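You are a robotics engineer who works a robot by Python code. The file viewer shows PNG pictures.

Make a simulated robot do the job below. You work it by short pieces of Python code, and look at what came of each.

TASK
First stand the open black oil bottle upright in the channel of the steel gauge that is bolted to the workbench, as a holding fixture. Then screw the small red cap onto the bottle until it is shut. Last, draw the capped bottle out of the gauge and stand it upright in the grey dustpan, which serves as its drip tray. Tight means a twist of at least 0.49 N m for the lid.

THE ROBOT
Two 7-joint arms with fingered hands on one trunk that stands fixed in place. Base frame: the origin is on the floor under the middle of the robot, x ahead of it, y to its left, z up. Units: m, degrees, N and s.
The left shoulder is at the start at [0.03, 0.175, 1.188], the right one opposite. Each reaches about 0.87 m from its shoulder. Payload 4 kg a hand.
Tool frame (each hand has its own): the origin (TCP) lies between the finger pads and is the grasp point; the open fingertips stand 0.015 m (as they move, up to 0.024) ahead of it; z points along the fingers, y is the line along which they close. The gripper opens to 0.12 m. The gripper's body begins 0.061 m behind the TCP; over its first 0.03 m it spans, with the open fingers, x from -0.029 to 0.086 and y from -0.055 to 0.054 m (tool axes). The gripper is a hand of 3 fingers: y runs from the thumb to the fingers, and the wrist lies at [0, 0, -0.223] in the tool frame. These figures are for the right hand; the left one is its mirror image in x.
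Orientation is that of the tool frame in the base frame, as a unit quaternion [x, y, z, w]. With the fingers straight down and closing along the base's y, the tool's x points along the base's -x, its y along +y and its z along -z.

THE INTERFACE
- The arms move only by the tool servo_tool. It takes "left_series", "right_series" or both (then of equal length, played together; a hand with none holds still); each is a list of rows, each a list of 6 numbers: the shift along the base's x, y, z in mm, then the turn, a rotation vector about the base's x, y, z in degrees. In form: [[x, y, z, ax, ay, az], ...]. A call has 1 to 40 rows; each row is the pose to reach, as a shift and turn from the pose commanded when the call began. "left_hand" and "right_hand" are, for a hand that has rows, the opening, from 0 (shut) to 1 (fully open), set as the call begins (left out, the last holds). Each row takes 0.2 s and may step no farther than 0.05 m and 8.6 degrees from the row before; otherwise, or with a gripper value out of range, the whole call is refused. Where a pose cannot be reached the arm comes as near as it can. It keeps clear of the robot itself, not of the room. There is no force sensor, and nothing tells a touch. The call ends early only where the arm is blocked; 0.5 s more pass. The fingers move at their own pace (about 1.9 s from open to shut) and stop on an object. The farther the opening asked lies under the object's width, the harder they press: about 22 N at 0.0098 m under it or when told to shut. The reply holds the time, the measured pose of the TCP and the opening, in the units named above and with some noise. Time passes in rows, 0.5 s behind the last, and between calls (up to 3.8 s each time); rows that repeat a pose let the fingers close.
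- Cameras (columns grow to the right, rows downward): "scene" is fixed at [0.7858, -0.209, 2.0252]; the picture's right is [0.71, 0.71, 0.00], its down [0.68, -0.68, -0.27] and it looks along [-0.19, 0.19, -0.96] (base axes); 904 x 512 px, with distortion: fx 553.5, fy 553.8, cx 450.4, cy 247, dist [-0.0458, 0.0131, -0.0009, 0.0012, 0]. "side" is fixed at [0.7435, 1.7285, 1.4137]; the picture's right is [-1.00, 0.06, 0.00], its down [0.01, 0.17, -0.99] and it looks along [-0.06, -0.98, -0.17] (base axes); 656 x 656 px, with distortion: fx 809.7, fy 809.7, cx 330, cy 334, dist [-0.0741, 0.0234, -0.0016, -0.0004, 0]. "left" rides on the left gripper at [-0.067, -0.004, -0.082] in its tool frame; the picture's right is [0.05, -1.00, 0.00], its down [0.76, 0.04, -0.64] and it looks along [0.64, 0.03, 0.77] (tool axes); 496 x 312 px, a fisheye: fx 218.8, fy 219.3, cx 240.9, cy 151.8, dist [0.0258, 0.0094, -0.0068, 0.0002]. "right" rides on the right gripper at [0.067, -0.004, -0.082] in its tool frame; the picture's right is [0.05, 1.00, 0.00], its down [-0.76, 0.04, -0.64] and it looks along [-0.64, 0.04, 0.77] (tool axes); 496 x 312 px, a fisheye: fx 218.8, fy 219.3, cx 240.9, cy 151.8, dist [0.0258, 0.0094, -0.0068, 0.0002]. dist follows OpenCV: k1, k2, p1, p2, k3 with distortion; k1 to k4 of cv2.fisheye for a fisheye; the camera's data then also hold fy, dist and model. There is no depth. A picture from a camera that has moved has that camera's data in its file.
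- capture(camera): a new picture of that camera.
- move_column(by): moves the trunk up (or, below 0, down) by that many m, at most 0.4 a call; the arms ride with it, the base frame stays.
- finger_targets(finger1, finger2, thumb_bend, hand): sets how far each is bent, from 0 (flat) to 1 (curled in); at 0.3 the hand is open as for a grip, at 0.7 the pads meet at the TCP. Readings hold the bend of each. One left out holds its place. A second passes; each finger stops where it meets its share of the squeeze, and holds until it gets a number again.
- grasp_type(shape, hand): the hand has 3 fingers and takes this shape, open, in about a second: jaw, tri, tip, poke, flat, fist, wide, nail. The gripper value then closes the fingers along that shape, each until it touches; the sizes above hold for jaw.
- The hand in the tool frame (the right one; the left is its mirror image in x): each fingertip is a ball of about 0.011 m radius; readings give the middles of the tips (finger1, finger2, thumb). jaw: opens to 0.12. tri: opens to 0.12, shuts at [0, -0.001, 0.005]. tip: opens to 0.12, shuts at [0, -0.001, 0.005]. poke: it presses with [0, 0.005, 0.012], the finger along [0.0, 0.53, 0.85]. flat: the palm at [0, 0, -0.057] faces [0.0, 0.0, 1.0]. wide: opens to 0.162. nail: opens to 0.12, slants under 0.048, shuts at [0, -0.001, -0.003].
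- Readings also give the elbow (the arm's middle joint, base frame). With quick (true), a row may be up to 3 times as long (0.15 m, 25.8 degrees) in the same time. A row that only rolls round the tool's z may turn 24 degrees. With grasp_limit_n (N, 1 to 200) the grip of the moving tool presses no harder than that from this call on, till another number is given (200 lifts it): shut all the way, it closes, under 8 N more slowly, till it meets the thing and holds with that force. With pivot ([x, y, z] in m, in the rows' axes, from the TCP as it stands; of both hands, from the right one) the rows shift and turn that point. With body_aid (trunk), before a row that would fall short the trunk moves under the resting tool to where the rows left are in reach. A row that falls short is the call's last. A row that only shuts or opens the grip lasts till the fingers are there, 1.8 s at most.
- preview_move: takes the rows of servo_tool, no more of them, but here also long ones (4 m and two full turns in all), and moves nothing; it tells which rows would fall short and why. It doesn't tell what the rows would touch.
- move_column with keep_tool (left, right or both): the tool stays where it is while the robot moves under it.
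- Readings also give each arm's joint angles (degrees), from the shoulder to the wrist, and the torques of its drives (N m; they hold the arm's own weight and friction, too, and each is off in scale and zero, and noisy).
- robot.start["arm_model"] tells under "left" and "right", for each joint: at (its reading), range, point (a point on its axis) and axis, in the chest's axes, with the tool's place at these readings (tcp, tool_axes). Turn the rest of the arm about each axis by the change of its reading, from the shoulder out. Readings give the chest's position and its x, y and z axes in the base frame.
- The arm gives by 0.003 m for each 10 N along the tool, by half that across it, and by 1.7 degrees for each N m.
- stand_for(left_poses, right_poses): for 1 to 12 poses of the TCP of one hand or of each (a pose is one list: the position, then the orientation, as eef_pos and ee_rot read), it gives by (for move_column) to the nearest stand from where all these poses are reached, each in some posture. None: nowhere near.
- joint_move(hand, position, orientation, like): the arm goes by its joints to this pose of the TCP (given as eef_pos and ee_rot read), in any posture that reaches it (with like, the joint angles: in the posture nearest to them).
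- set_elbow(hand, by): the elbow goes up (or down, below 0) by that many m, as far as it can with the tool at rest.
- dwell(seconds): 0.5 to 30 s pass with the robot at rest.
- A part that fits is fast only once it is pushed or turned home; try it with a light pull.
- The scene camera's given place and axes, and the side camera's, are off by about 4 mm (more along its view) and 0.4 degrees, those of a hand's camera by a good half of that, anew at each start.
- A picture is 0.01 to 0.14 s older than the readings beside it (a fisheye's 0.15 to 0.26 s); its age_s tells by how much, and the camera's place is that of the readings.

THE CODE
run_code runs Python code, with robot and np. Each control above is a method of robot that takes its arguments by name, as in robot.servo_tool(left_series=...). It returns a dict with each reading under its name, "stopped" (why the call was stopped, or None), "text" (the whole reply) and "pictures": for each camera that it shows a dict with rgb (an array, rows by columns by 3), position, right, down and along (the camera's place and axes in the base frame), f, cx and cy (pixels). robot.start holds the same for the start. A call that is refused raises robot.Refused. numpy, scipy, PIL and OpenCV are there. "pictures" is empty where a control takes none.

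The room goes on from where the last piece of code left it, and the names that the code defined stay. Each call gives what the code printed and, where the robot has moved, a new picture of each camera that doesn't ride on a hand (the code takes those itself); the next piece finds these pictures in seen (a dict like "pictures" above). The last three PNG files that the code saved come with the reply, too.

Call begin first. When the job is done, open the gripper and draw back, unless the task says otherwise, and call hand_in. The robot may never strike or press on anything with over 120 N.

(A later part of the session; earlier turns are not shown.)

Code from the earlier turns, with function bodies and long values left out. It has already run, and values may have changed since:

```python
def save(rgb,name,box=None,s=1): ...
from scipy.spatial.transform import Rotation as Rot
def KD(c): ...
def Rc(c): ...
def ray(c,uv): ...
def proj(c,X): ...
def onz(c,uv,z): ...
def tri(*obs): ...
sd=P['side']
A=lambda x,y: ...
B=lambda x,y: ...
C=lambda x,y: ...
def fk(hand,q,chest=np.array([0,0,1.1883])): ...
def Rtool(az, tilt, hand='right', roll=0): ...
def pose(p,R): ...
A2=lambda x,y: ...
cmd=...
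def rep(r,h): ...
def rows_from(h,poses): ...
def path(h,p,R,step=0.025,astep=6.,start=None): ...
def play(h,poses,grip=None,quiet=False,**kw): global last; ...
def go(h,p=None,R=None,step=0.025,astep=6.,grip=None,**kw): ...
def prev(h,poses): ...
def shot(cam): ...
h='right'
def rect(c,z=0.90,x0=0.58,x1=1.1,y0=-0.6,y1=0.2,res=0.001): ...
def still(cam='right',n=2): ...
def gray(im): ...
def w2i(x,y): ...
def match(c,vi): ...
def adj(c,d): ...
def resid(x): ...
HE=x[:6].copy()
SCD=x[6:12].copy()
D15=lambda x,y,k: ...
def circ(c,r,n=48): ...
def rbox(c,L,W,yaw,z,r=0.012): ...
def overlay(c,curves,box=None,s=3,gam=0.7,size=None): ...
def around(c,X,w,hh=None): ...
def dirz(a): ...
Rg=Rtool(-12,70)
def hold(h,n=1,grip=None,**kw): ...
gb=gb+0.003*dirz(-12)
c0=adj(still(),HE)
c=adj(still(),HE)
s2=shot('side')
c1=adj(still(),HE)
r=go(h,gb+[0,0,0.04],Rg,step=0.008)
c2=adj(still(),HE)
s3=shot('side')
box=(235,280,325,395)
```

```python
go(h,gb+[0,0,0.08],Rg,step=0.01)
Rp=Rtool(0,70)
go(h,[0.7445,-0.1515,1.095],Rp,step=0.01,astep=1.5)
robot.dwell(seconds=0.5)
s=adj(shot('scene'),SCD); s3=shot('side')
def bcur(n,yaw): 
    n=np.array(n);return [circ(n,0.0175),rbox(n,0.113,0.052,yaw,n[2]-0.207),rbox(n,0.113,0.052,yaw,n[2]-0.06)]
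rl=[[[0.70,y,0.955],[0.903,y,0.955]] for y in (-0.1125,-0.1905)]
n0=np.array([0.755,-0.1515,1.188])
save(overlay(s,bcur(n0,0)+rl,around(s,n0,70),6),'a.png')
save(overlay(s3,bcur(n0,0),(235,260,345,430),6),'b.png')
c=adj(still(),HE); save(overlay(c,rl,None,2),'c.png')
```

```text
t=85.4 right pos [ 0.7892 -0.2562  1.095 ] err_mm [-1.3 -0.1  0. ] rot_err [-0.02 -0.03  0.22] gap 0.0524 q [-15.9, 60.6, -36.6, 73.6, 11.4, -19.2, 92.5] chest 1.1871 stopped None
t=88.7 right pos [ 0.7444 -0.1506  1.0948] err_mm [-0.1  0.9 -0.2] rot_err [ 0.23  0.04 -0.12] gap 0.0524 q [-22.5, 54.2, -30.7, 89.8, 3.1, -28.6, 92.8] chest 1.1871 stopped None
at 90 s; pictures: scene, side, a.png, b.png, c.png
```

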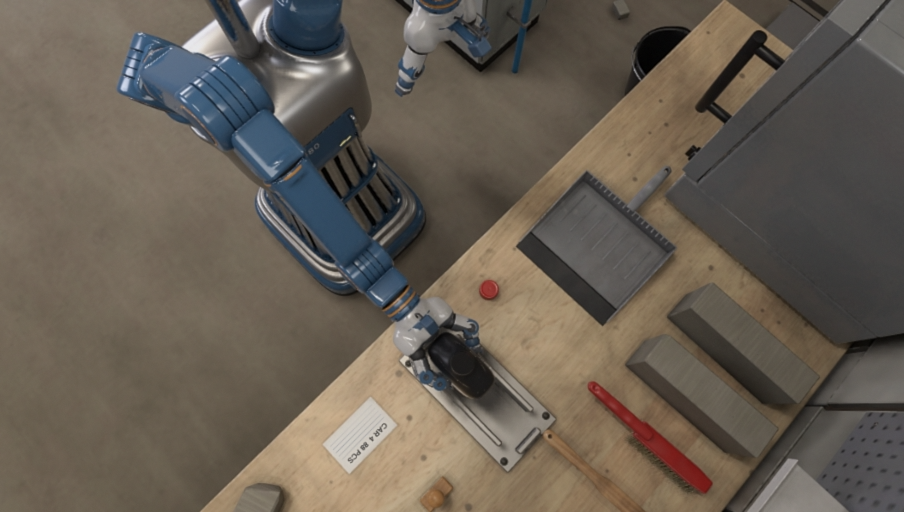

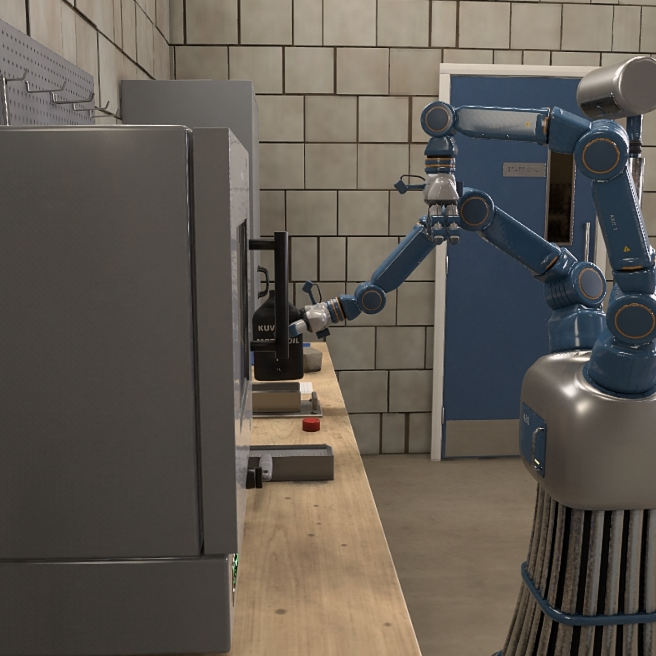

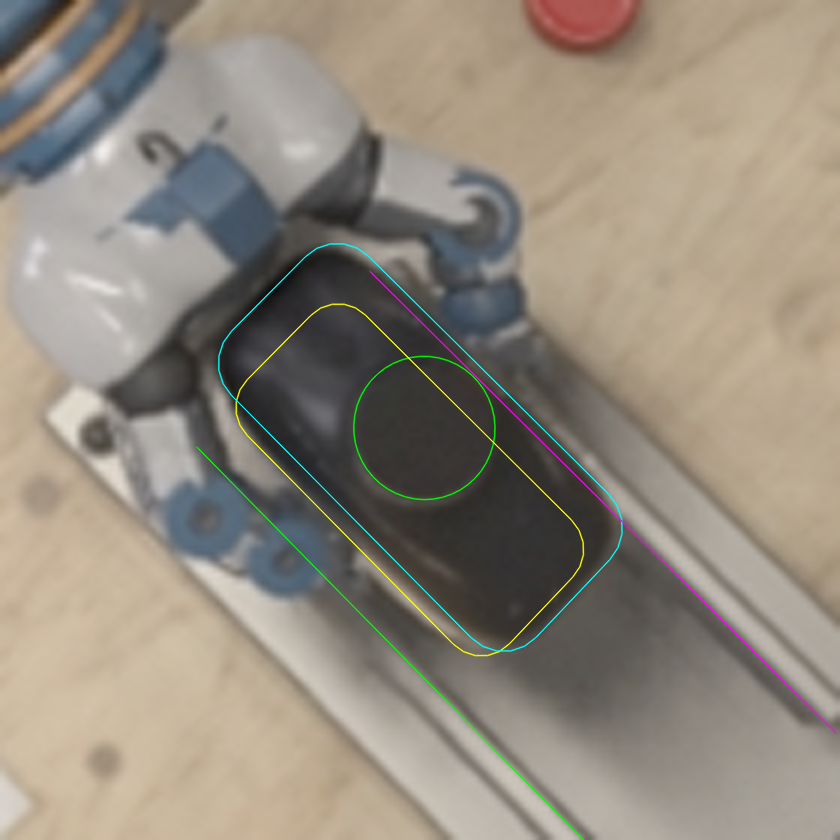

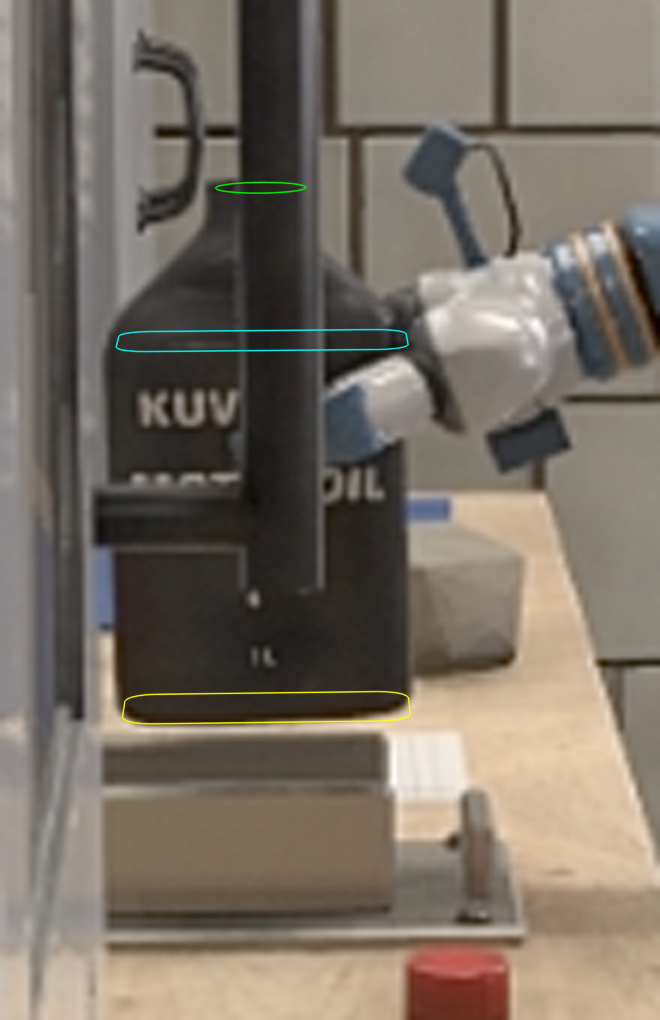

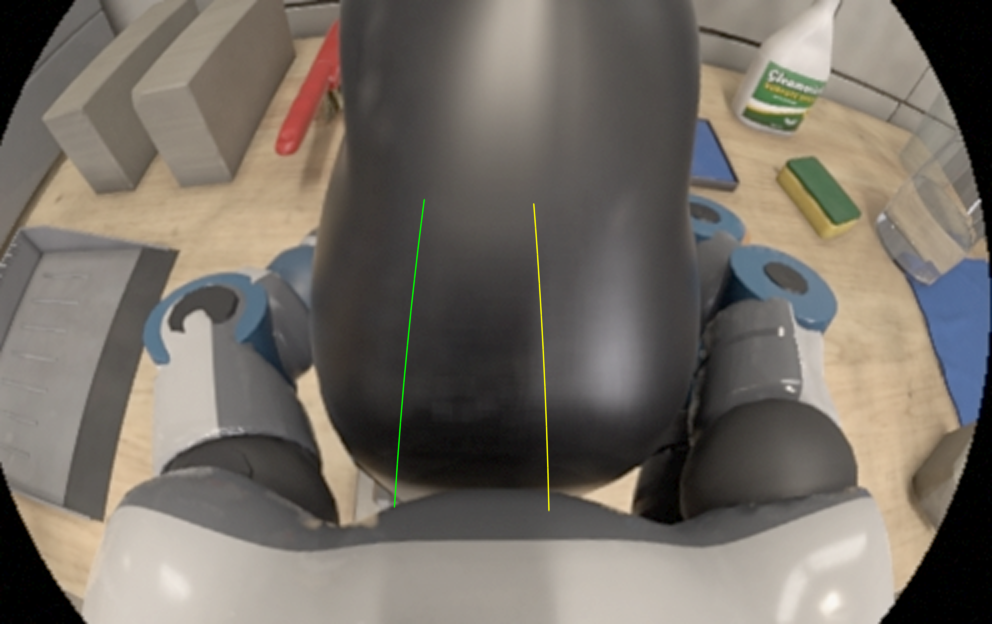

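```python
r=go(h,[0.7455,-0.152,1.032],Rp,step=0.008); print(r['right_joint torques'])
for z in (1.027,1.024,1.022,1.020,1.0185):
    r=go(h,[0.7455,-0.152,z],Rp,step=0.003); print(z,r['right_joint torques'])
    if r['right_joint torques'][5]>-1.7: break
s=adj(shot('scene'),SCD); s3=shot('side')
n0=np.array([0.756,-0.1515,1.116])
save(overlay(s,bcur(n0,0)+rl,around(s,n0,70),6),'a.png')
save(overlay(s3,[],(235,280,345,430),6),'b.png')
```

```text
t=92.2 right pos [ 0.7458 -0.1519  1.0321] err_mm [0.3 0.1 0.1] rot_err [ 0.23  0.11 -0.12] gap 0.0524 q [-18.2, 61.3, -28.2, 87.9, 3.3, -34.6, 93.0] chest 1.1871 stopped None
[-9.56, -21.99, -0.41, -9.66, 0.0, -3.32, 0.09]
t=93.0 right pos [ 0.7454 -0.1506  1.0285] err_mm [-0.1  1.4  1.5] rot_err [ 0.2   0.11 -0.28] gap 0.0524 q [-18.0, 61.9, -28.1, 87.6, 3.4, -34.9, 92.9] chest 1.1871 stopped None
1.027 [-10.09, -21.94, -1.07, -9.26, 0.16, -3.31, 0.01]
t=93.6 right pos [ 0.7445 -0.1522  1.0239] err_mm [-1.  -0.2 -0.1] rot_err [ 0.29  0.11 -0.22] gap 0.0524 q [-17.6, 62.2, -27.9, 87.4, 3.2, -35.2, 93.0] chest 1.1871 stopped None
1.024 [-9.14, -21.51, -0.46, -9.31, 0.03, -3.27, 0.15]
t=94.1 right pos [ 0.745  -0.1523  1.0232] err_mm [-0.5 -0.3  1.2] rot_err [ 0.26 -0.05 -0.38] gap 0.0525 q [-17.4, 62.4, -27.8, 87.4, 3.1, -35.5, 93.1] chest 1.1872 stopped None
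1.022 [-8.66, -19.55, -0.18, -8.52, 0.02, -2.66, 0.05]
t=94.6 right pos [ 0.7446 -0.1519  1.0229] err_mm [-0.9  0.1  2.9] rot_err [ 0.36 -0.21 -0.31] gap 0.0525 q [-17.4, 62.6, -27.8, 87.3, 3.2, -35.6, 93.0] chest 1.1861 stopped None
1.02 [-8.83, -18.17, 0.15, -7.3, -0.01, -1.87, -0.02]
t=95.0 right pos [ 0.7441 -0.1535  1.0229] err_mm [-1.4 -1.5  4.4] rot_err [ 0.36 -0.37 -0.31] gap 0.0525 q [-17.4, 62.7, -27.7, 87.2, 3.4, -35.9, 93.0] chest 1.1861 stopped None
1.0185 [-7.41, -14.69, 0.54, -4.97, -0.14, -0.75, -0.01]
at 95 s; pictures: scene, side, a.png, b.png
```

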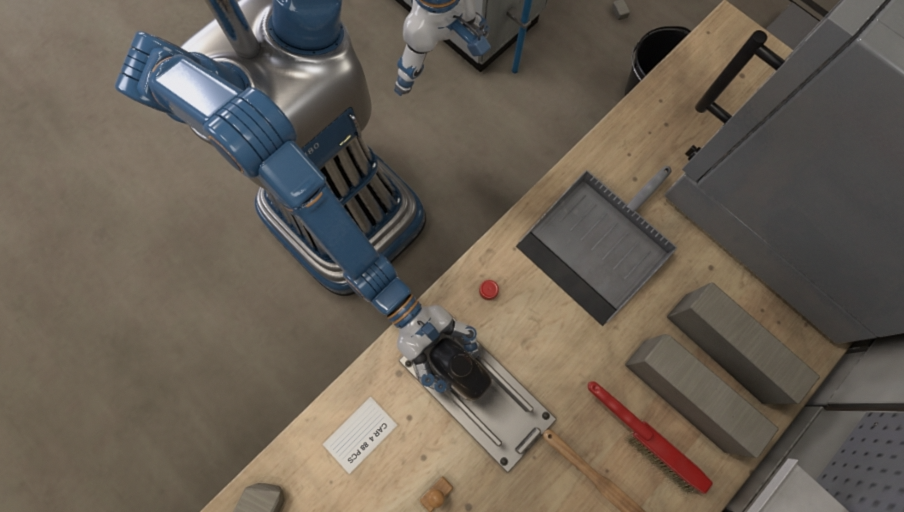

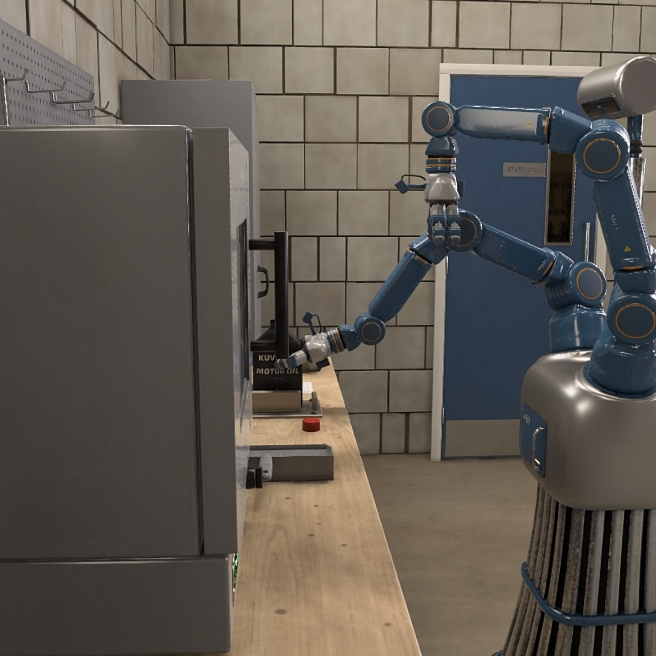

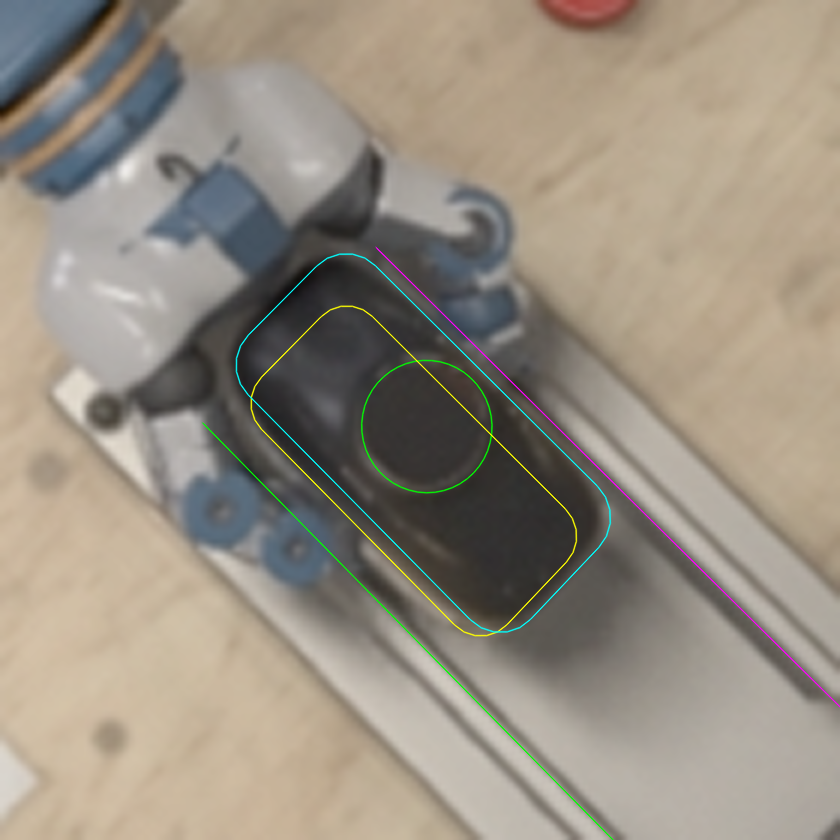

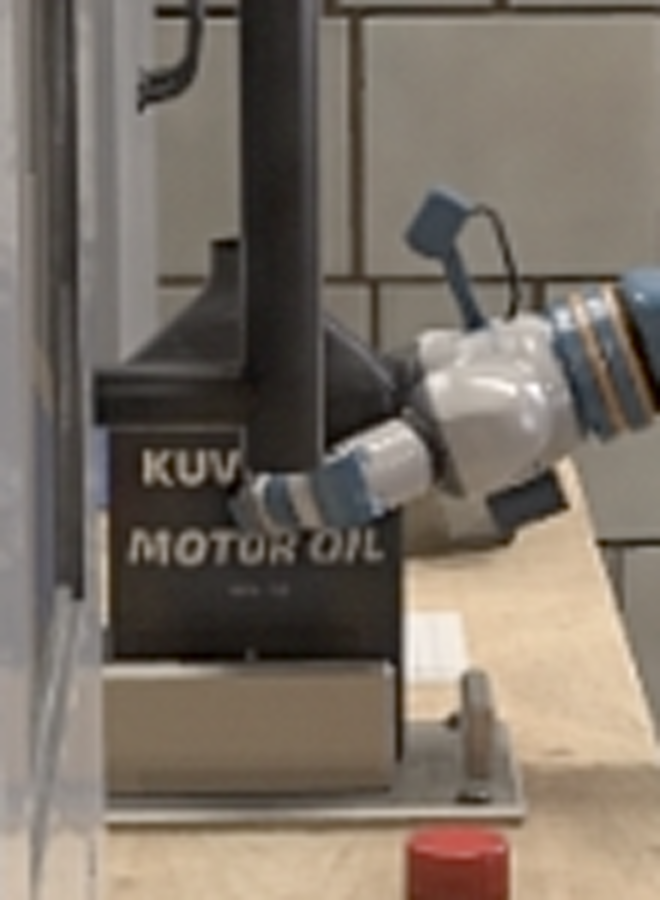

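```python
go(h,[0.7455,-0.152,1.0195],Rp)
hold(h,2,0.5); hold(h,2,0.8)
go(h,[0.655,-0.152,1.05],Rp,step=0.012)
nv=[]
for p,R in [([0.665,-0.152,1.15],Rtool(0,70)),([0.70,-0.152,1.175],Rtool(0,45)),([0.73,-0.152,1.18],Rtool(0,28))]:
    go(h,p,R); nv.append(adj(still(),HE))
    if len(nv)==1: s=adj(shot('scene'),SCD); s3=shot('side')
n0=np.array([0.755,-0.1515,1.116])
save(overlay(s,bcur(n0,0)+rl,around(s,n0,70),6),'a.png')
save(np.hstack([overlay(c,bcur(n0,0)[:1],around(c,n0,70,90),4) for c in nv]),'b.png')
```

```text
t=95.3 right pos [ 0.7456 -0.1531  1.0227] err_mm [ 0.1 -1.1  3.2] rot_err [ 0.25 -0.05  0.04] gap 0.0525 q [-17.1, 62.4, -27.5, 87.3, 2.5, -35.6, 93.1] chest 1.1861 stopped None
t=97.2 right pos [ 0.7449 -0.152   1.0203] err_mm [-0.6  0.   0.8] rot_err [0.03 0.04 0.16] gap 0.0598 q [-16.9, 62.9, -27.5, 86.9, 2.4, -35.5, 93.0] chest 1.186 stopped None
t=98.4 right pos [ 0.7448 -0.152   1.0204] err_mm [-0.7  0.   0.9] rot_err [0.03 0.04 0.16] gap 0.0952 q [-16.9, 62.9, -27.5, 86.9, 2.4, -35.5, 93.1] chest 1.186 stopped None
t=101.0 right pos [ 0.6559 -0.1518  1.0496] err_mm [ 0.9  0.2 -0.4] rot_err [ 0.03 -0.05  0.16] gap 0.0952 q [-23.3, 50.9, -29.5, 111.5, 3.0, -47.1, 91.3] chest 1.1878 stopped None
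t=102.9 right pos [ 0.6646 -0.1516  1.1493] err_mm [-0.4  0.4 -0.7] rot_err [ 0.03 -0.05  0.16] gap 0.0952 q [-30.0, 38.8, -32.9, 109.8, 5.1, -32.8, 86.6] chest 1.1877 stopped None
t=105.2 right pos [ 0.7001 -0.1524  1.1747] err_mm [ 0.1 -0.4 -0.3] rot_err [-0.17 -0.18 -0.19] gap 0.0952 q [-32.3, 43.1, -39.7, 81.5, 10.0, 18.1, 85.4] chest 1.1877 stopped None
t=107.0 right pos [ 0.7293 -0.1513  1.181 ] err_mm [-0.7  0.7  1. ] rot_err [-0.19  0.12 -0.17] gap 0.0952 q [-20.5, 58.0, -37.2, 41.0, 11.6, 58.7, 87.9] chest 1.1877 stopped None
at 107 s; pictures: scene, side, a.png, b.png
```

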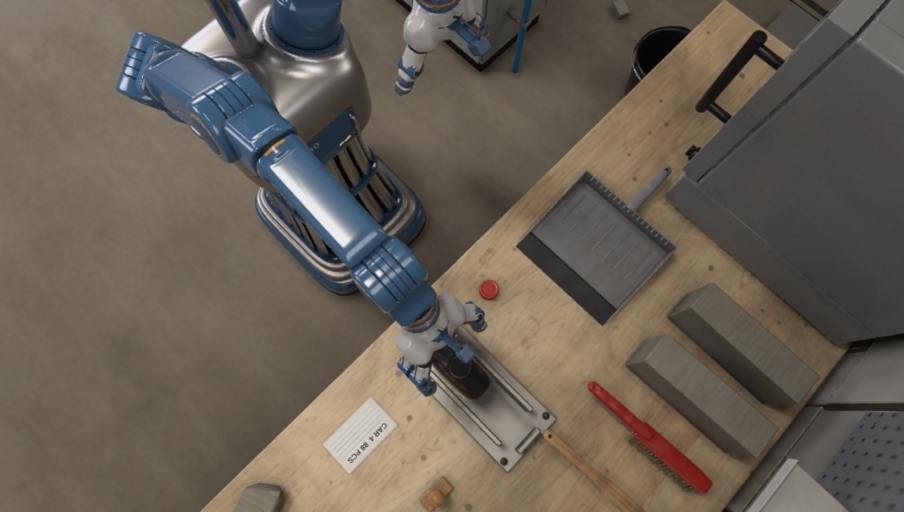

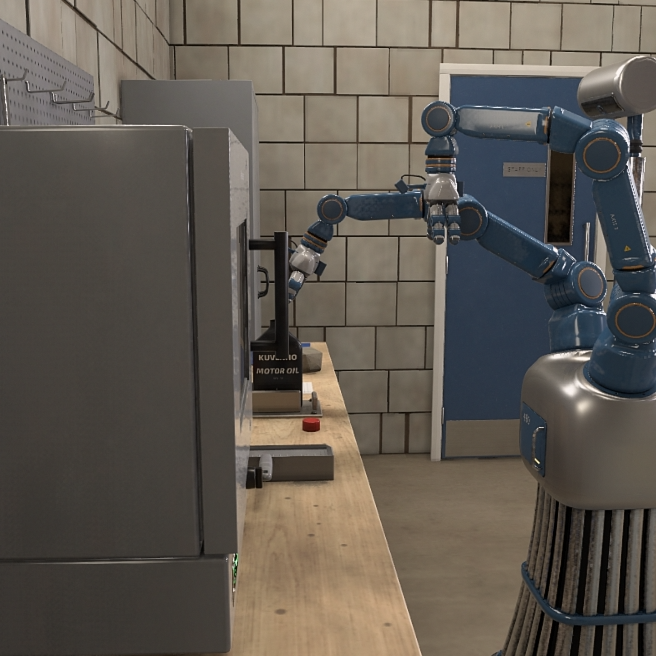

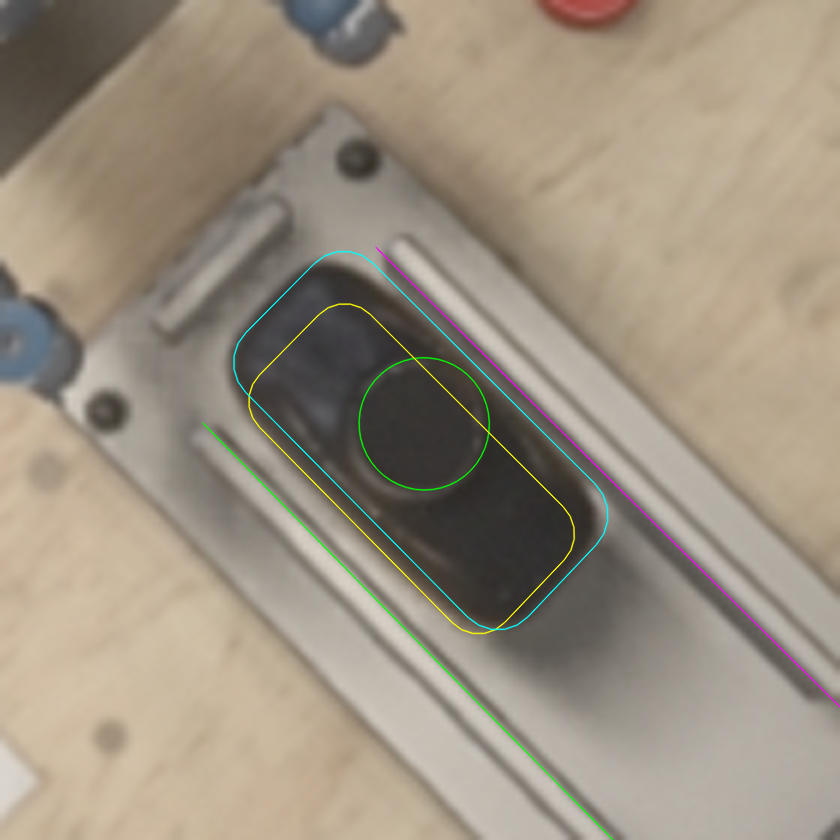

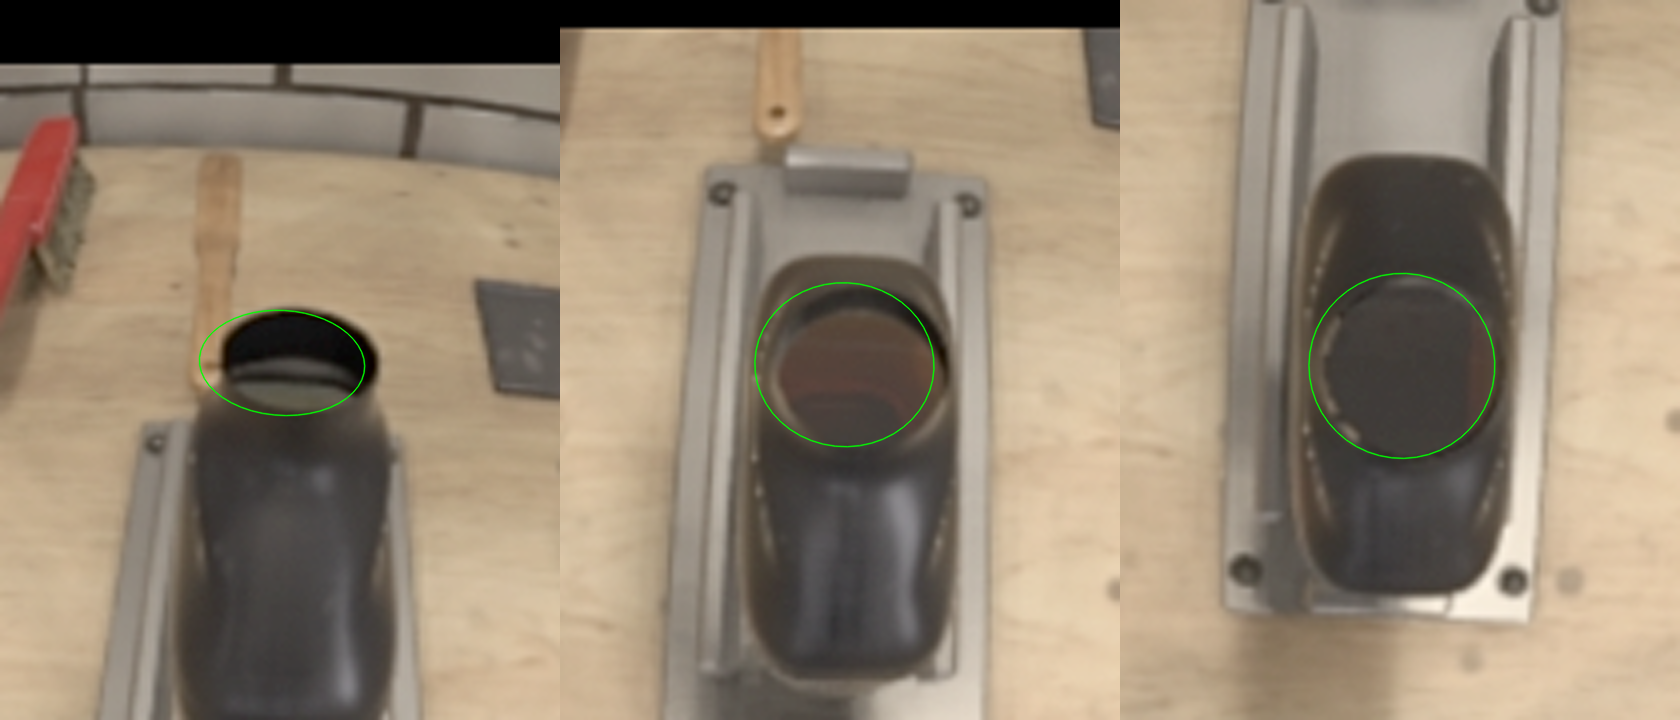

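```python
go(h,[0.69,-0.152,1.18],Rtool(0,60))
for p,R in [([0.70,-0.215,1.135],Rtool(40,72)),([0.68,-0.152,1.125],Rtool(0,75)),([0.695,-0.10,1.135],Rtool(-35,72))]:
    if p[1]==-0.152: go(h,[0.66,-0.19,1.16],Rtool(15,72))
    if p[1]==-0.10: go(h,[0.66,-0.12,1.16],Rtool(-15,72))
    go(h,p,R); nv.append(adj(still(),HE))
n0=np.array([0.754,-0.1545,1.116])
save(np.hstack([overlay(c,[circ(n0,0.0168),circ(n0-[0,0,0.015],0.0168)],around(c,n0,40,45),6) for c in nv[3:]]),'b.png')
```

```text
t=109.2 right pos [ 0.6898 -0.152   1.1798] err_mm [-0.2  0.  -0.2] rot_err [-0.06  0.25  0.1 ] gap 0.0952 q [-32.9, 38.1, -36.6, 97.0, 9.7, -8.1, 82.9] chest 1.1877 stopped None
t=111.8 right pos [ 0.6998 -0.2158  1.135 ] err_mm [-0.2 -0.8  0. ] rot_err [-0.15 -0.13  0.04] gap 0.0953 q [56.0, 76.3, 85.3, 79.6, -57.9, 29.6, 51.6] chest 1.1881 stopped None
t=113.9 right pos [ 0.661  -0.1877  1.1614] err_mm [1.  2.3 1.4] rot_err [ 0.16 -0.01  0.03] gap 0.0953 q [21.1, 31.4, 18.1, 108.5, -20.4, -25.8, 73.9] chest 1.1881 stopped None
t=115.2 right pos [ 0.6797 -0.1514  1.1242] err_mm [-0.3  0.6 -0.8] rot_err [ 0.   -0.21 -0.  ] gap 0.0953 q [2.4, 40.9, 6.4, 107.9, 11.8, -45.7, 58.7] chest 1.1881 stopped None
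t=116.9 right pos [ 0.6595 -0.1195  1.1588] err_mm [-0.5  0.5 -1.2] rot_err [-0.02  0.07 -0.22] gap 0.0953 q [-12.2, 39.8, 4.2, 106.4, 46.2, -53.9, 43.9] chest 1.1881 stopped None
t=118.3 right pos [ 0.6963 -0.1011  1.1332] err_mm [ 1.3 -1.1 -1.8] rot_err [0.12 0.22 0.08] gap 0.0953 q [-18.4, 56.5, 4.1, 82.3, 68.0, -67.6, 33.9] chest 1.1881 stopped None
at 119 s; pictures: scene, side, b.png
```

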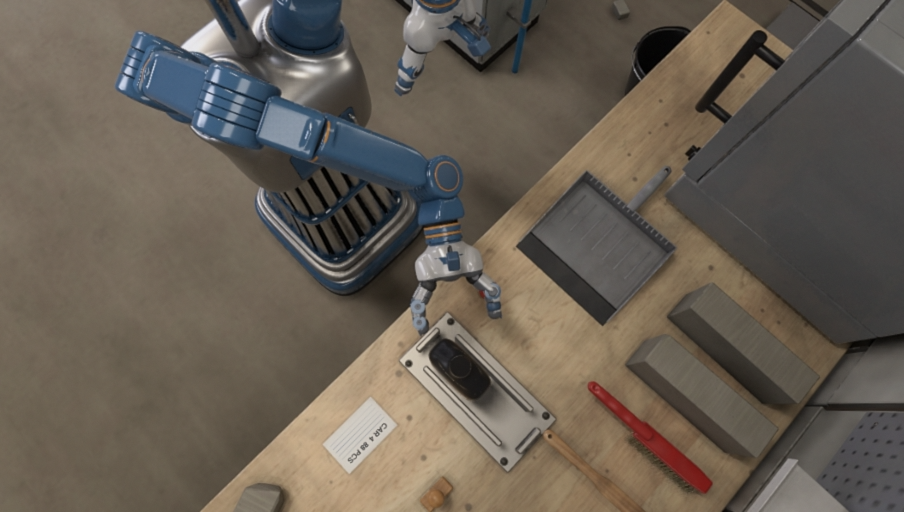

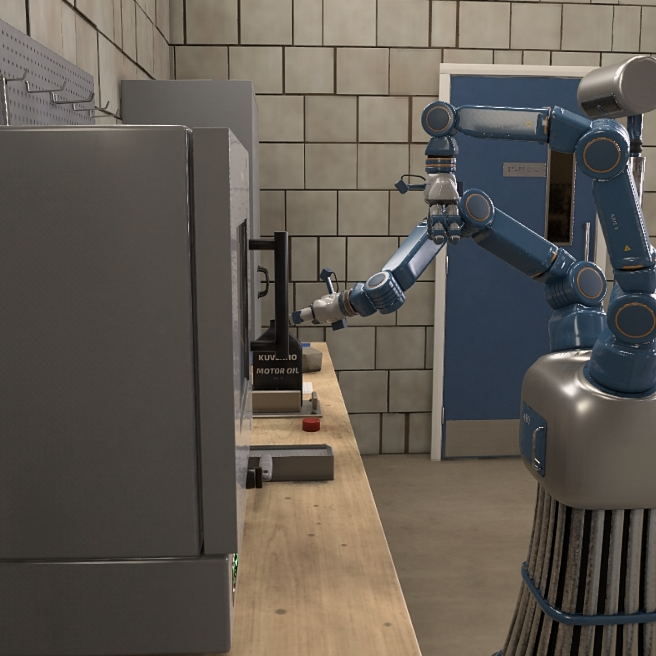

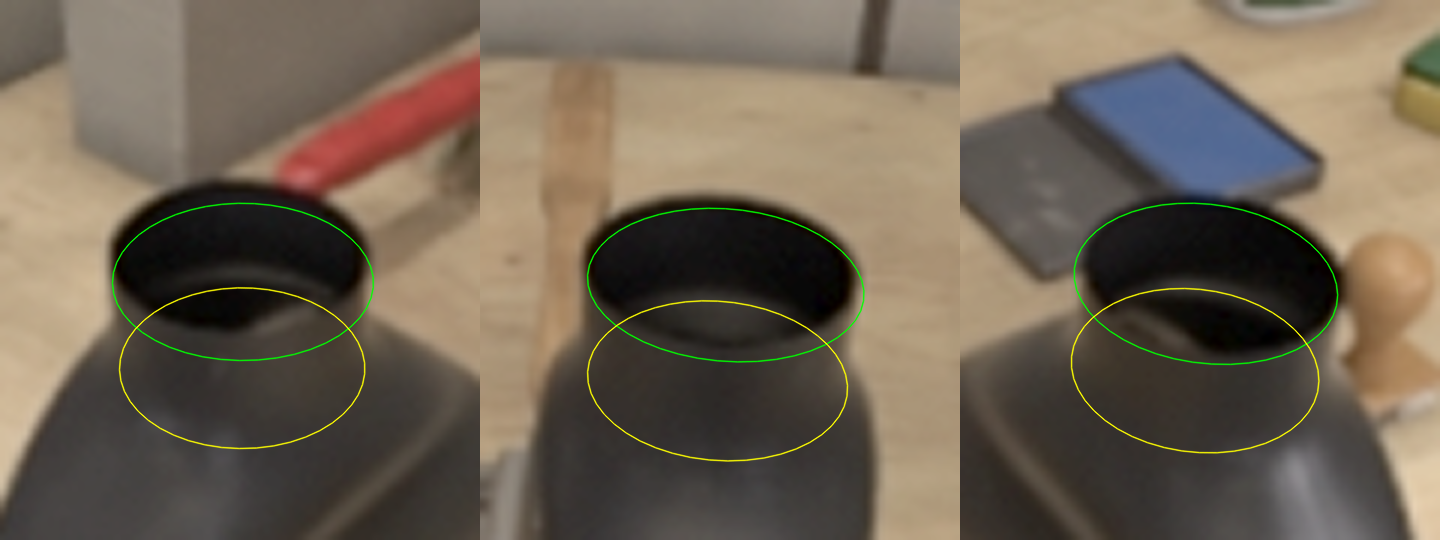

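```python
def uncrop(box,s,x,y): return (box[0]+(x+.5)/s-.5,box[1]+(y+.5)/s-.5)
ob=[]
for c,(x_,y_) in zip(nv[3:],[(241,257),(241,271),(252,275)]):
    ob.append((c,uncrop(around(c,n0,40,45),6,x_,y_)))
nA=np.array([0.755,-0.1515,1.116])
ob.append((nv[0],uncrop(around(nv[0],nA,70,90),4,300,360)))
ob.append((nv[1],uncrop(around(nv[1],nA,70,90),4,859-560,368)))
ob.append((nv[2],uncrop(around(nv[2],nA,70,90),4,1412-1120,370)))
N,e=tri(*ob); print(N,e)
save(np.vstack([np.hstack([overlay(c,[circ(N,0.0168)],around(c,N,35,35),6) for c in nv[k:k+3]]) for k in (0,3)]),'b.png')
cv_=[]
go(h,[0.66,-0.04,1.10],Rtool(0,55))
for p,R in [([0.64,-0.005,0.99],Rtool(12,60)),([0.67,0.004,0.975],Rtool(12,27))]:
    go(h,p,R); cv_.append(adj(still(),HE))
cp=np.array([0.682,0.007,0.92])
save(np.hstack([overlay(c,[circ(cp,0.019),circ(cp-[0,0,0.02],0.019)],around(c,cp,45,45),6,1) for c in cv_]),'a.png')
```

```text
[ 0.7535 -0.1542  1.1176] [0.0013, 0.0005, 0.0008, 0.0011, 0.0005, 0.001]
t=121.1 right pos [ 0.6603 -0.0377  1.0997] err_mm [ 0.3  2.3 -0.3] rot_err [ 0.2  -0.18  0.11] gap 0.0953 q [-10.8, 44.4, 9.1, 99.4, 58.9, -34.5, 24.1] chest 1.1881 stopped None
t=122.9 right pos [ 0.6394 -0.0043  0.9905] err_mm [-0.6  0.7  0.5] rot_err [-0.18 -0.11 -0.18] gap 0.0953 q [-0.4, 58.2, 15.2, 104.4, 20.9, -43.5, 44.5] chest 1.1881 stopped None
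t=125.6 right pos [0.6688 0.0056 0.9744] err_mm [-1.2  1.6 -0.6] rot_err [ 0.17  0.26 -0.02] gap 0.0953 q [-42.7, 77.3, -56.3, 71.0, 58.1, 34.8, 59.4] chest 1.1876 stopped None
at 126 s; pictures: scene, side, b.png, a.png
```

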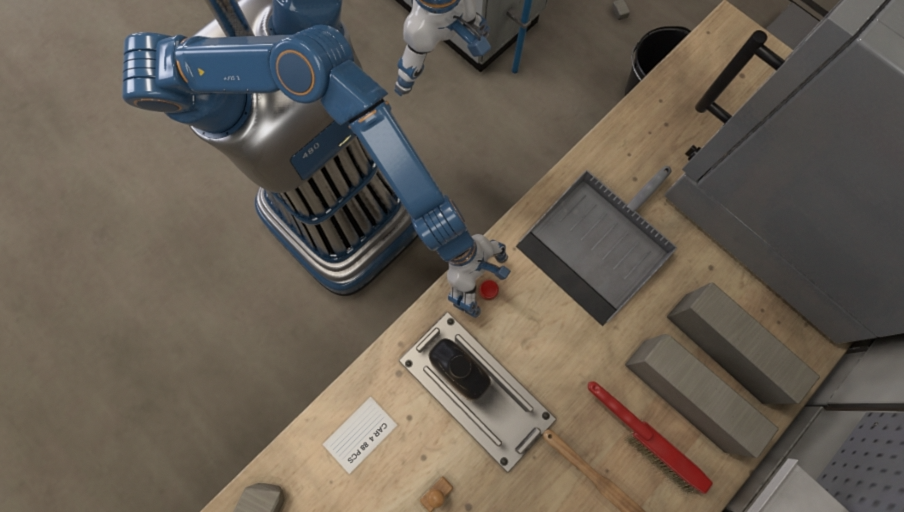

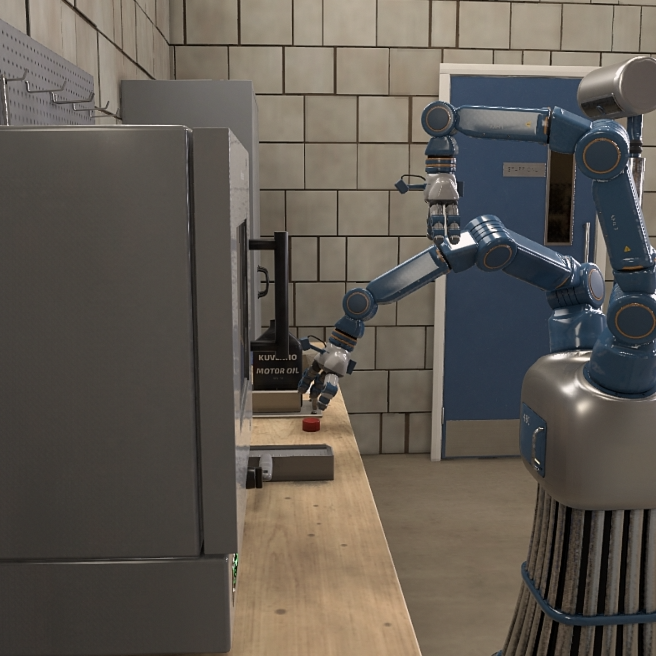

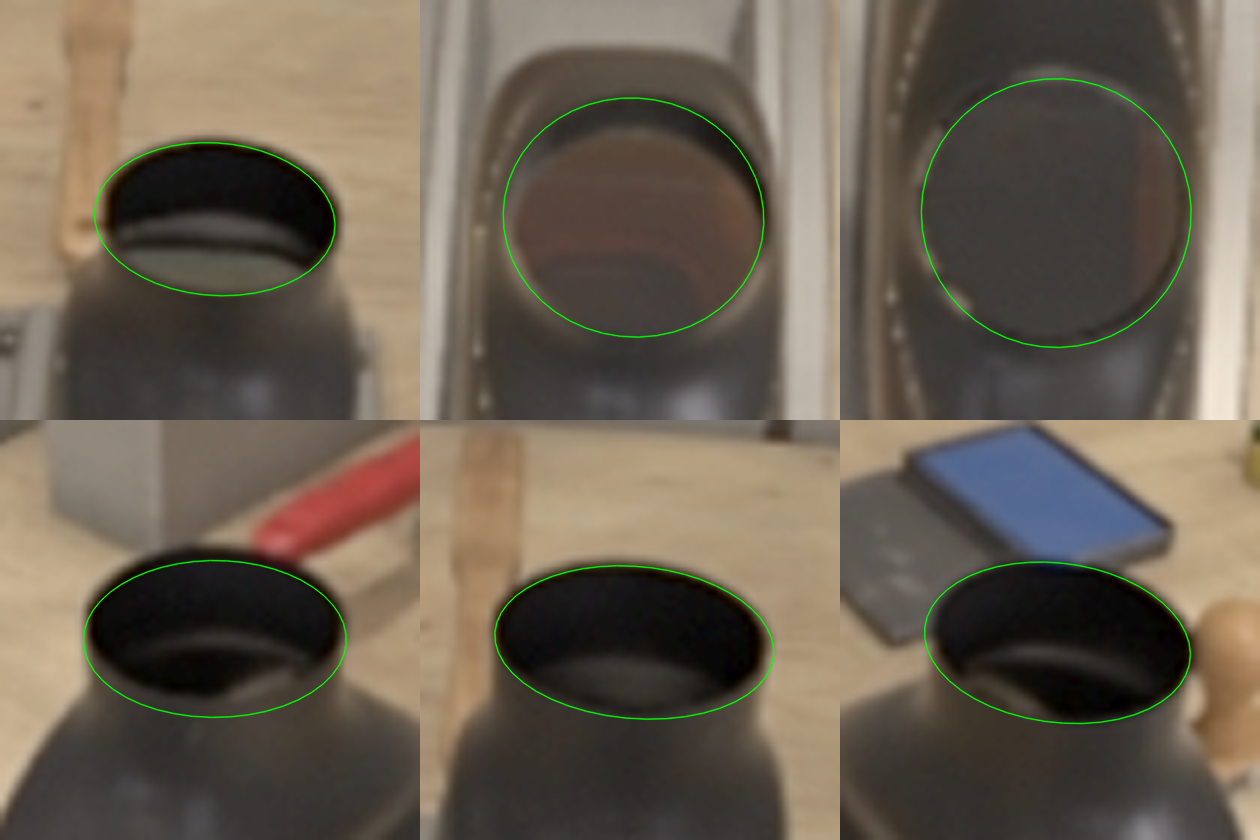

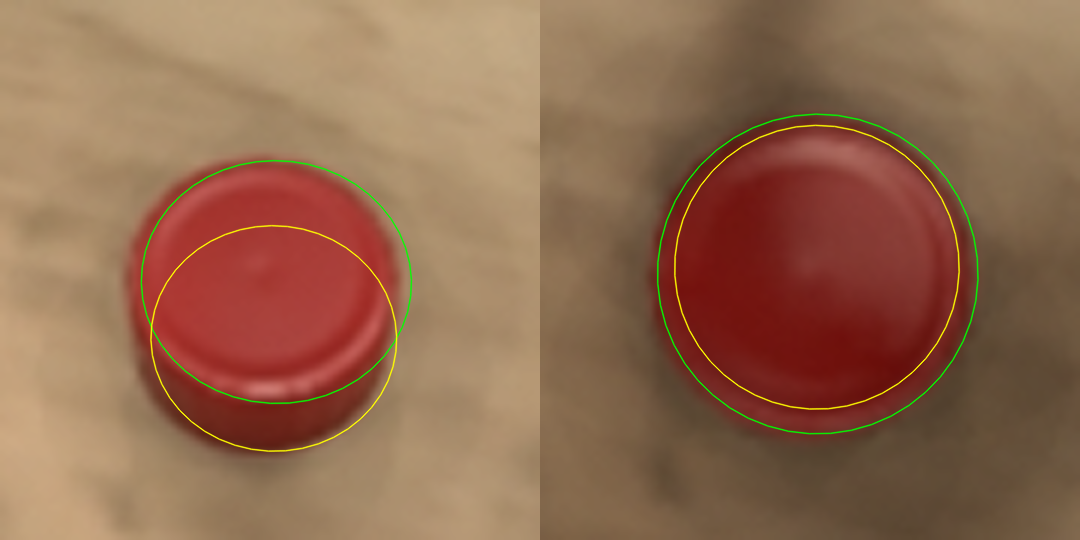

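```python
def Rz(a): return Rot.from_euler('z',a,degrees=True).as_matrix()
def Rcap(az,t=24,ty=4): return Rz(az)@Rot.from_euler('x',-ty,degrees=True).as_matrix()@Rtool(0,t)
cp=np.array([0.6818,0.008,0.921])
Rk=Rcap(18)
ctool=np.array([0,0.0015,0.004])   # point on cap axis in the tool frame
tips=np.array([[0.015,0.027,0.0047],[-0.015,0.027,0.0047],[0,-0.028,0.003]])
p=np.array([cp[0],cp[1],0.92])-Rk@ctool
w=tips@Rk.T+p; p[2]+=0.9118-w[1,2]; gk=p.copy()
print(gk,tips@Rk.T+gk-cp*[1,1,0])
ps=path(h,gk+[0,0,0.03],Rk,step=0.015)
print(prev(h,ps+path(h,gk,Rk,start=ps[-1])))
play(h,ps,grip=0.47)
c=adj(still(),HE)
r=go(h,gk+[0,0,0.004],Rk,step=0.006); print(r['right_joint torques'],r['right_fingertips'])
c2=adj(still(),HE)
capc=[circ(cp,0.0193),circ(cp-[0,0,0.021],0.0193)]
save(np.hstack([overlay(k,capc+[[cmd[h][0]]],(130,60,380,290),3,1) for k in (c,c2)]),'a.png')
s3=shot('side'); save(overlay(s3,[],(280,380,345,445),10),'b.png')
```

```text
[0.6797 0.0092 0.9203] [[ 0.021  -0.0195  0.924 ]
 [-0.0048 -0.0288  0.9118]
 [-0.0095  0.0279  0.9156]]
every row is in reach
right fingertips at the last pose, as now bent (base frame): [[0.713, -0.041, 0.926], [0.687, -0.05, 0.914], [0.662, 0.066, 0.913]]
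t=127.8 right pos [0.6805 0.0104 0.9506] err_mm [0.8 1.2 0.3] rot_err [ 0.26  0.12 -0.08] gap 0.0553 q [-39.7, 82.6, -57.4, 61.9, 54.0, 39.1, 60.1] chest 1.1876 stopped None
t=129.8 right pos [0.6798 0.0093 0.924 ] err_mm [ 0.1  0.1 -0.3] rot_err [ 0.26  0.12 -0.08] gap 0.0555 q [-38.5, 84.6, -55.8, 61.5, 54.6, 36.6, 59.4] chest 1.1876 stopped None
[-7.01, -18.25, -3.79, -4.63, 0.08, -0.65, 0.03] [[0.0147, 0.0384, 0.0052], [-0.0153, 0.038, 0.0051], [-0.0012, -0.0401, 0.0029]]
at 130 s; pictures: scene, side, a.png, b.png
```

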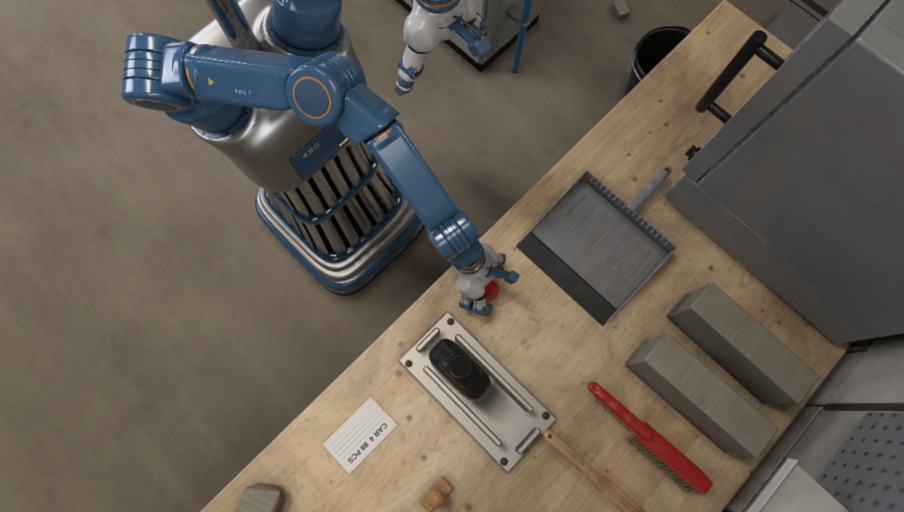

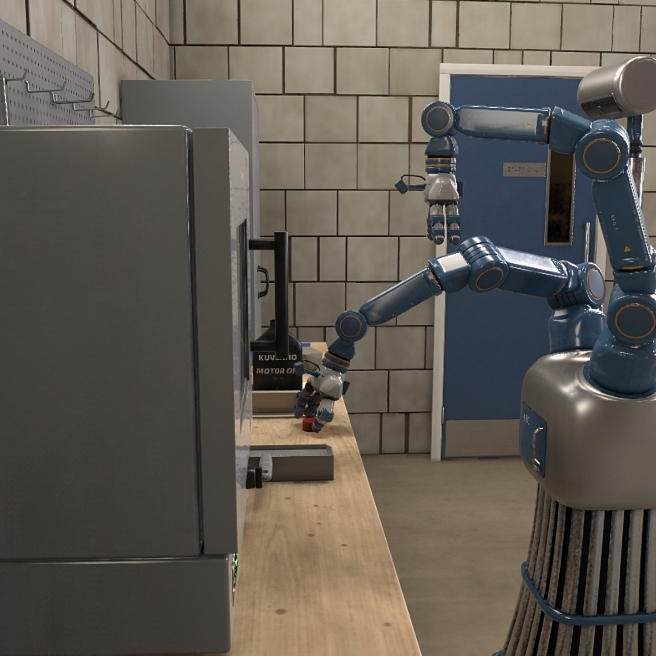

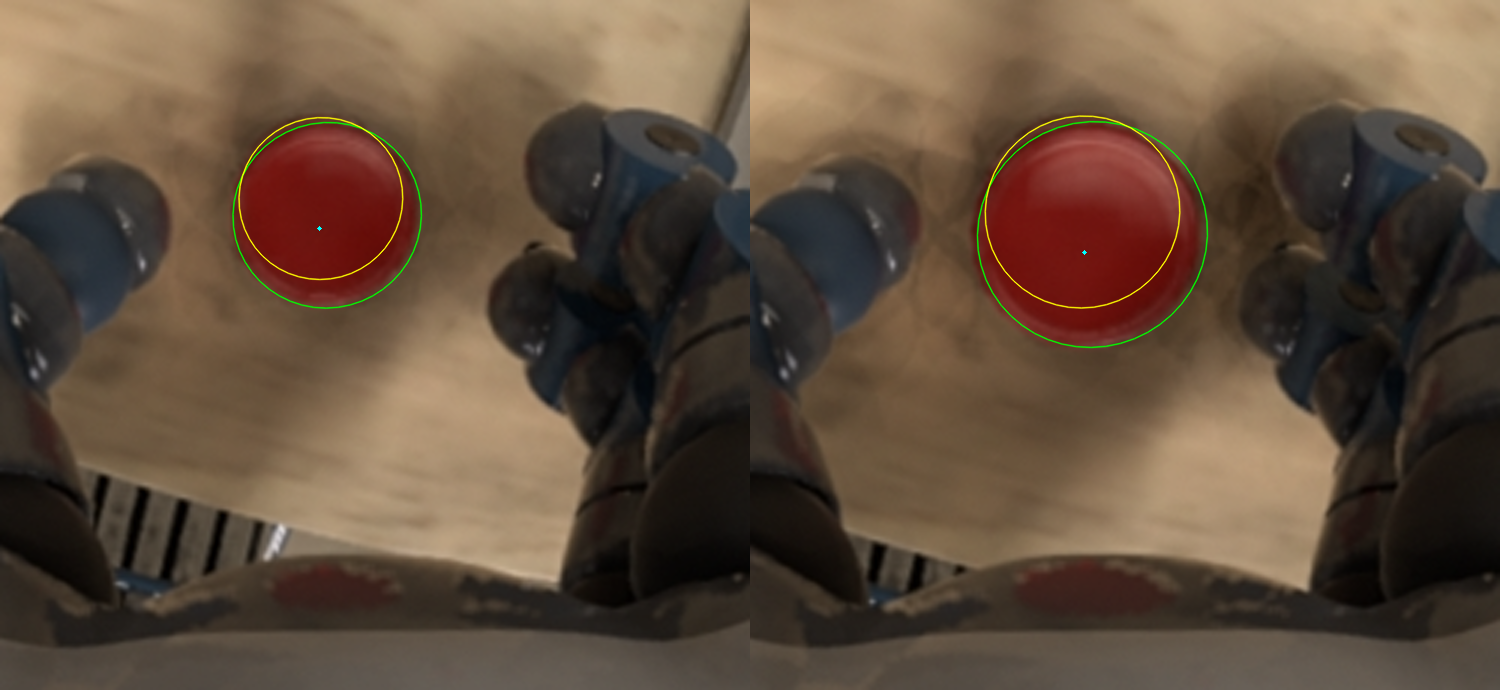

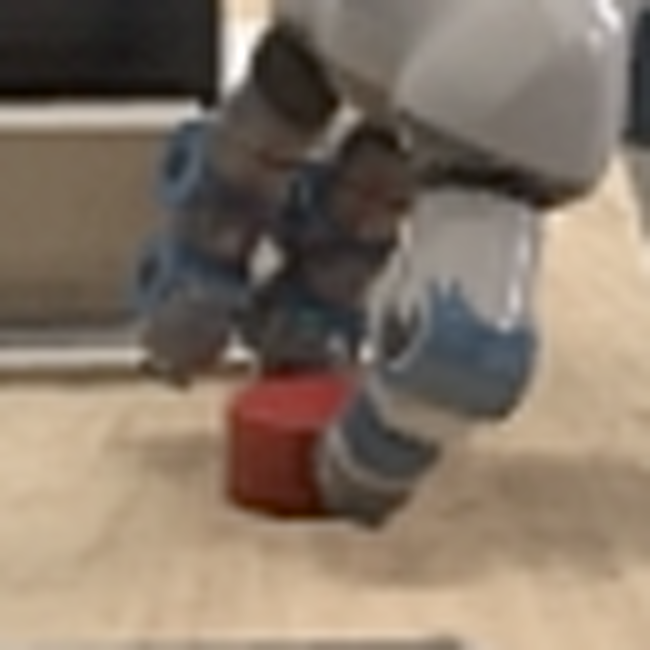

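```python
for dz in (0.0015,0.0):
    r=go(h,gk+[0,0,dz],Rk,step=0.003); print(r['right_joint torques'])
r=hold(h,2,0.36)
r=hold(h,6,0.0,grasp_limit_n=10)
r=robot.dwell(seconds=1.0); print(r['right_finger_gap'],r['right_bend'],r['right_fingertips'],r['right_joint torques'])
c=adj(still(),HE); s2=shot('side')
r=go(h,gk+[0,0,0.02],Rk,step=0.006); print(r['right_finger_gap'],r['right_fingertips'],r['right_joint torques'])
c2=adj(still(),HE); s3=shot('side')
save(np.hstack([overlay(c,capc,(130,60,380,290),3,0.8),overlay(c2,[k+[0,0,0.02] for k in capc],(130,60,380,290),3,0.8)]),'a.png')
save(np.hstack([overlay(k,[],(280,380,345,445),10) for k in (s2,s3)]),'b.png')
```

```text
t=131.0 right pos [0.6802 0.0079 0.9224] err_mm [ 0.5 -1.3  0.6] rot_err [ 0.26  0.12 -0.08] gap 0.0555 q [-38.2, 84.8, -55.6, 61.4, 54.7, 36.3, 59.3] chest 1.1876 stopped None
[-6.91, -18.26, -3.31, -4.11, 0.19, -0.62, 0.09]
t=131.6 right pos [0.68   0.0078 0.9213] err_mm [ 0.3 -1.4  1. ] rot_err [ 0.26  0.12 -0.08] gap 0.0557 q [-38.1, 85.0, -55.7, 61.2, 54.6, 36.3, 59.4] chest 1.1876 stopped None
[-7.14, -16.55, -2.93, -4.23, 0.1, -0.35, 0.13]
t=132.5 right pos [0.6796 0.0091 0.9211] err_mm [-0.1 -0.1  0.8] rot_err [ 0.05  0.19 -0.24] gap 0.0413 q [-38.3, 85.1, -55.7, 61.3, 54.5, 36.3, 59.5] chest 1.1876 stopped None
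t=134.8 right pos [0.6796 0.0087 0.9223] err_mm [-0.1 -0.5  2. ] rot_err [-0.05 -0.05 -0.15] gap 0.0309 q [-38.3, 85.1, -55.9, 61.2, 54.4, 36.4, 59.6] chest 1.1876 stopped None
0.0309 [0.6, 0.59, 0.6] [[0.016, 0.0247, 0.005], [-0.0147, 0.0268, 0.0048], [0.0, -0.0269, 0.0032]] [-7.18, -16.32, -2.64, -4.06, 0.21, -0.13, 0.09]
t=137.7 right pos [0.6798 0.009  0.9407] err_mm [ 0.1 -0.2  0.4] rot_err [ 0.17  0.1  -0.21] gap 0.0317 q [-39.3, 83.2, -56.4, 62.1, 53.6, 37.7, 60.0] chest 1.1876 stopped None
0.0317 [[0.0155, 0.0255, 0.0046], [-0.0154, 0.027, 0.0045], [0.0, -0.0269, 0.0032]] [-7.7, -17.79, -3.24, -4.8, 0.04, -0.57, 0.08]
at 138 s; pictures: scene, side, a.png, b.png
```

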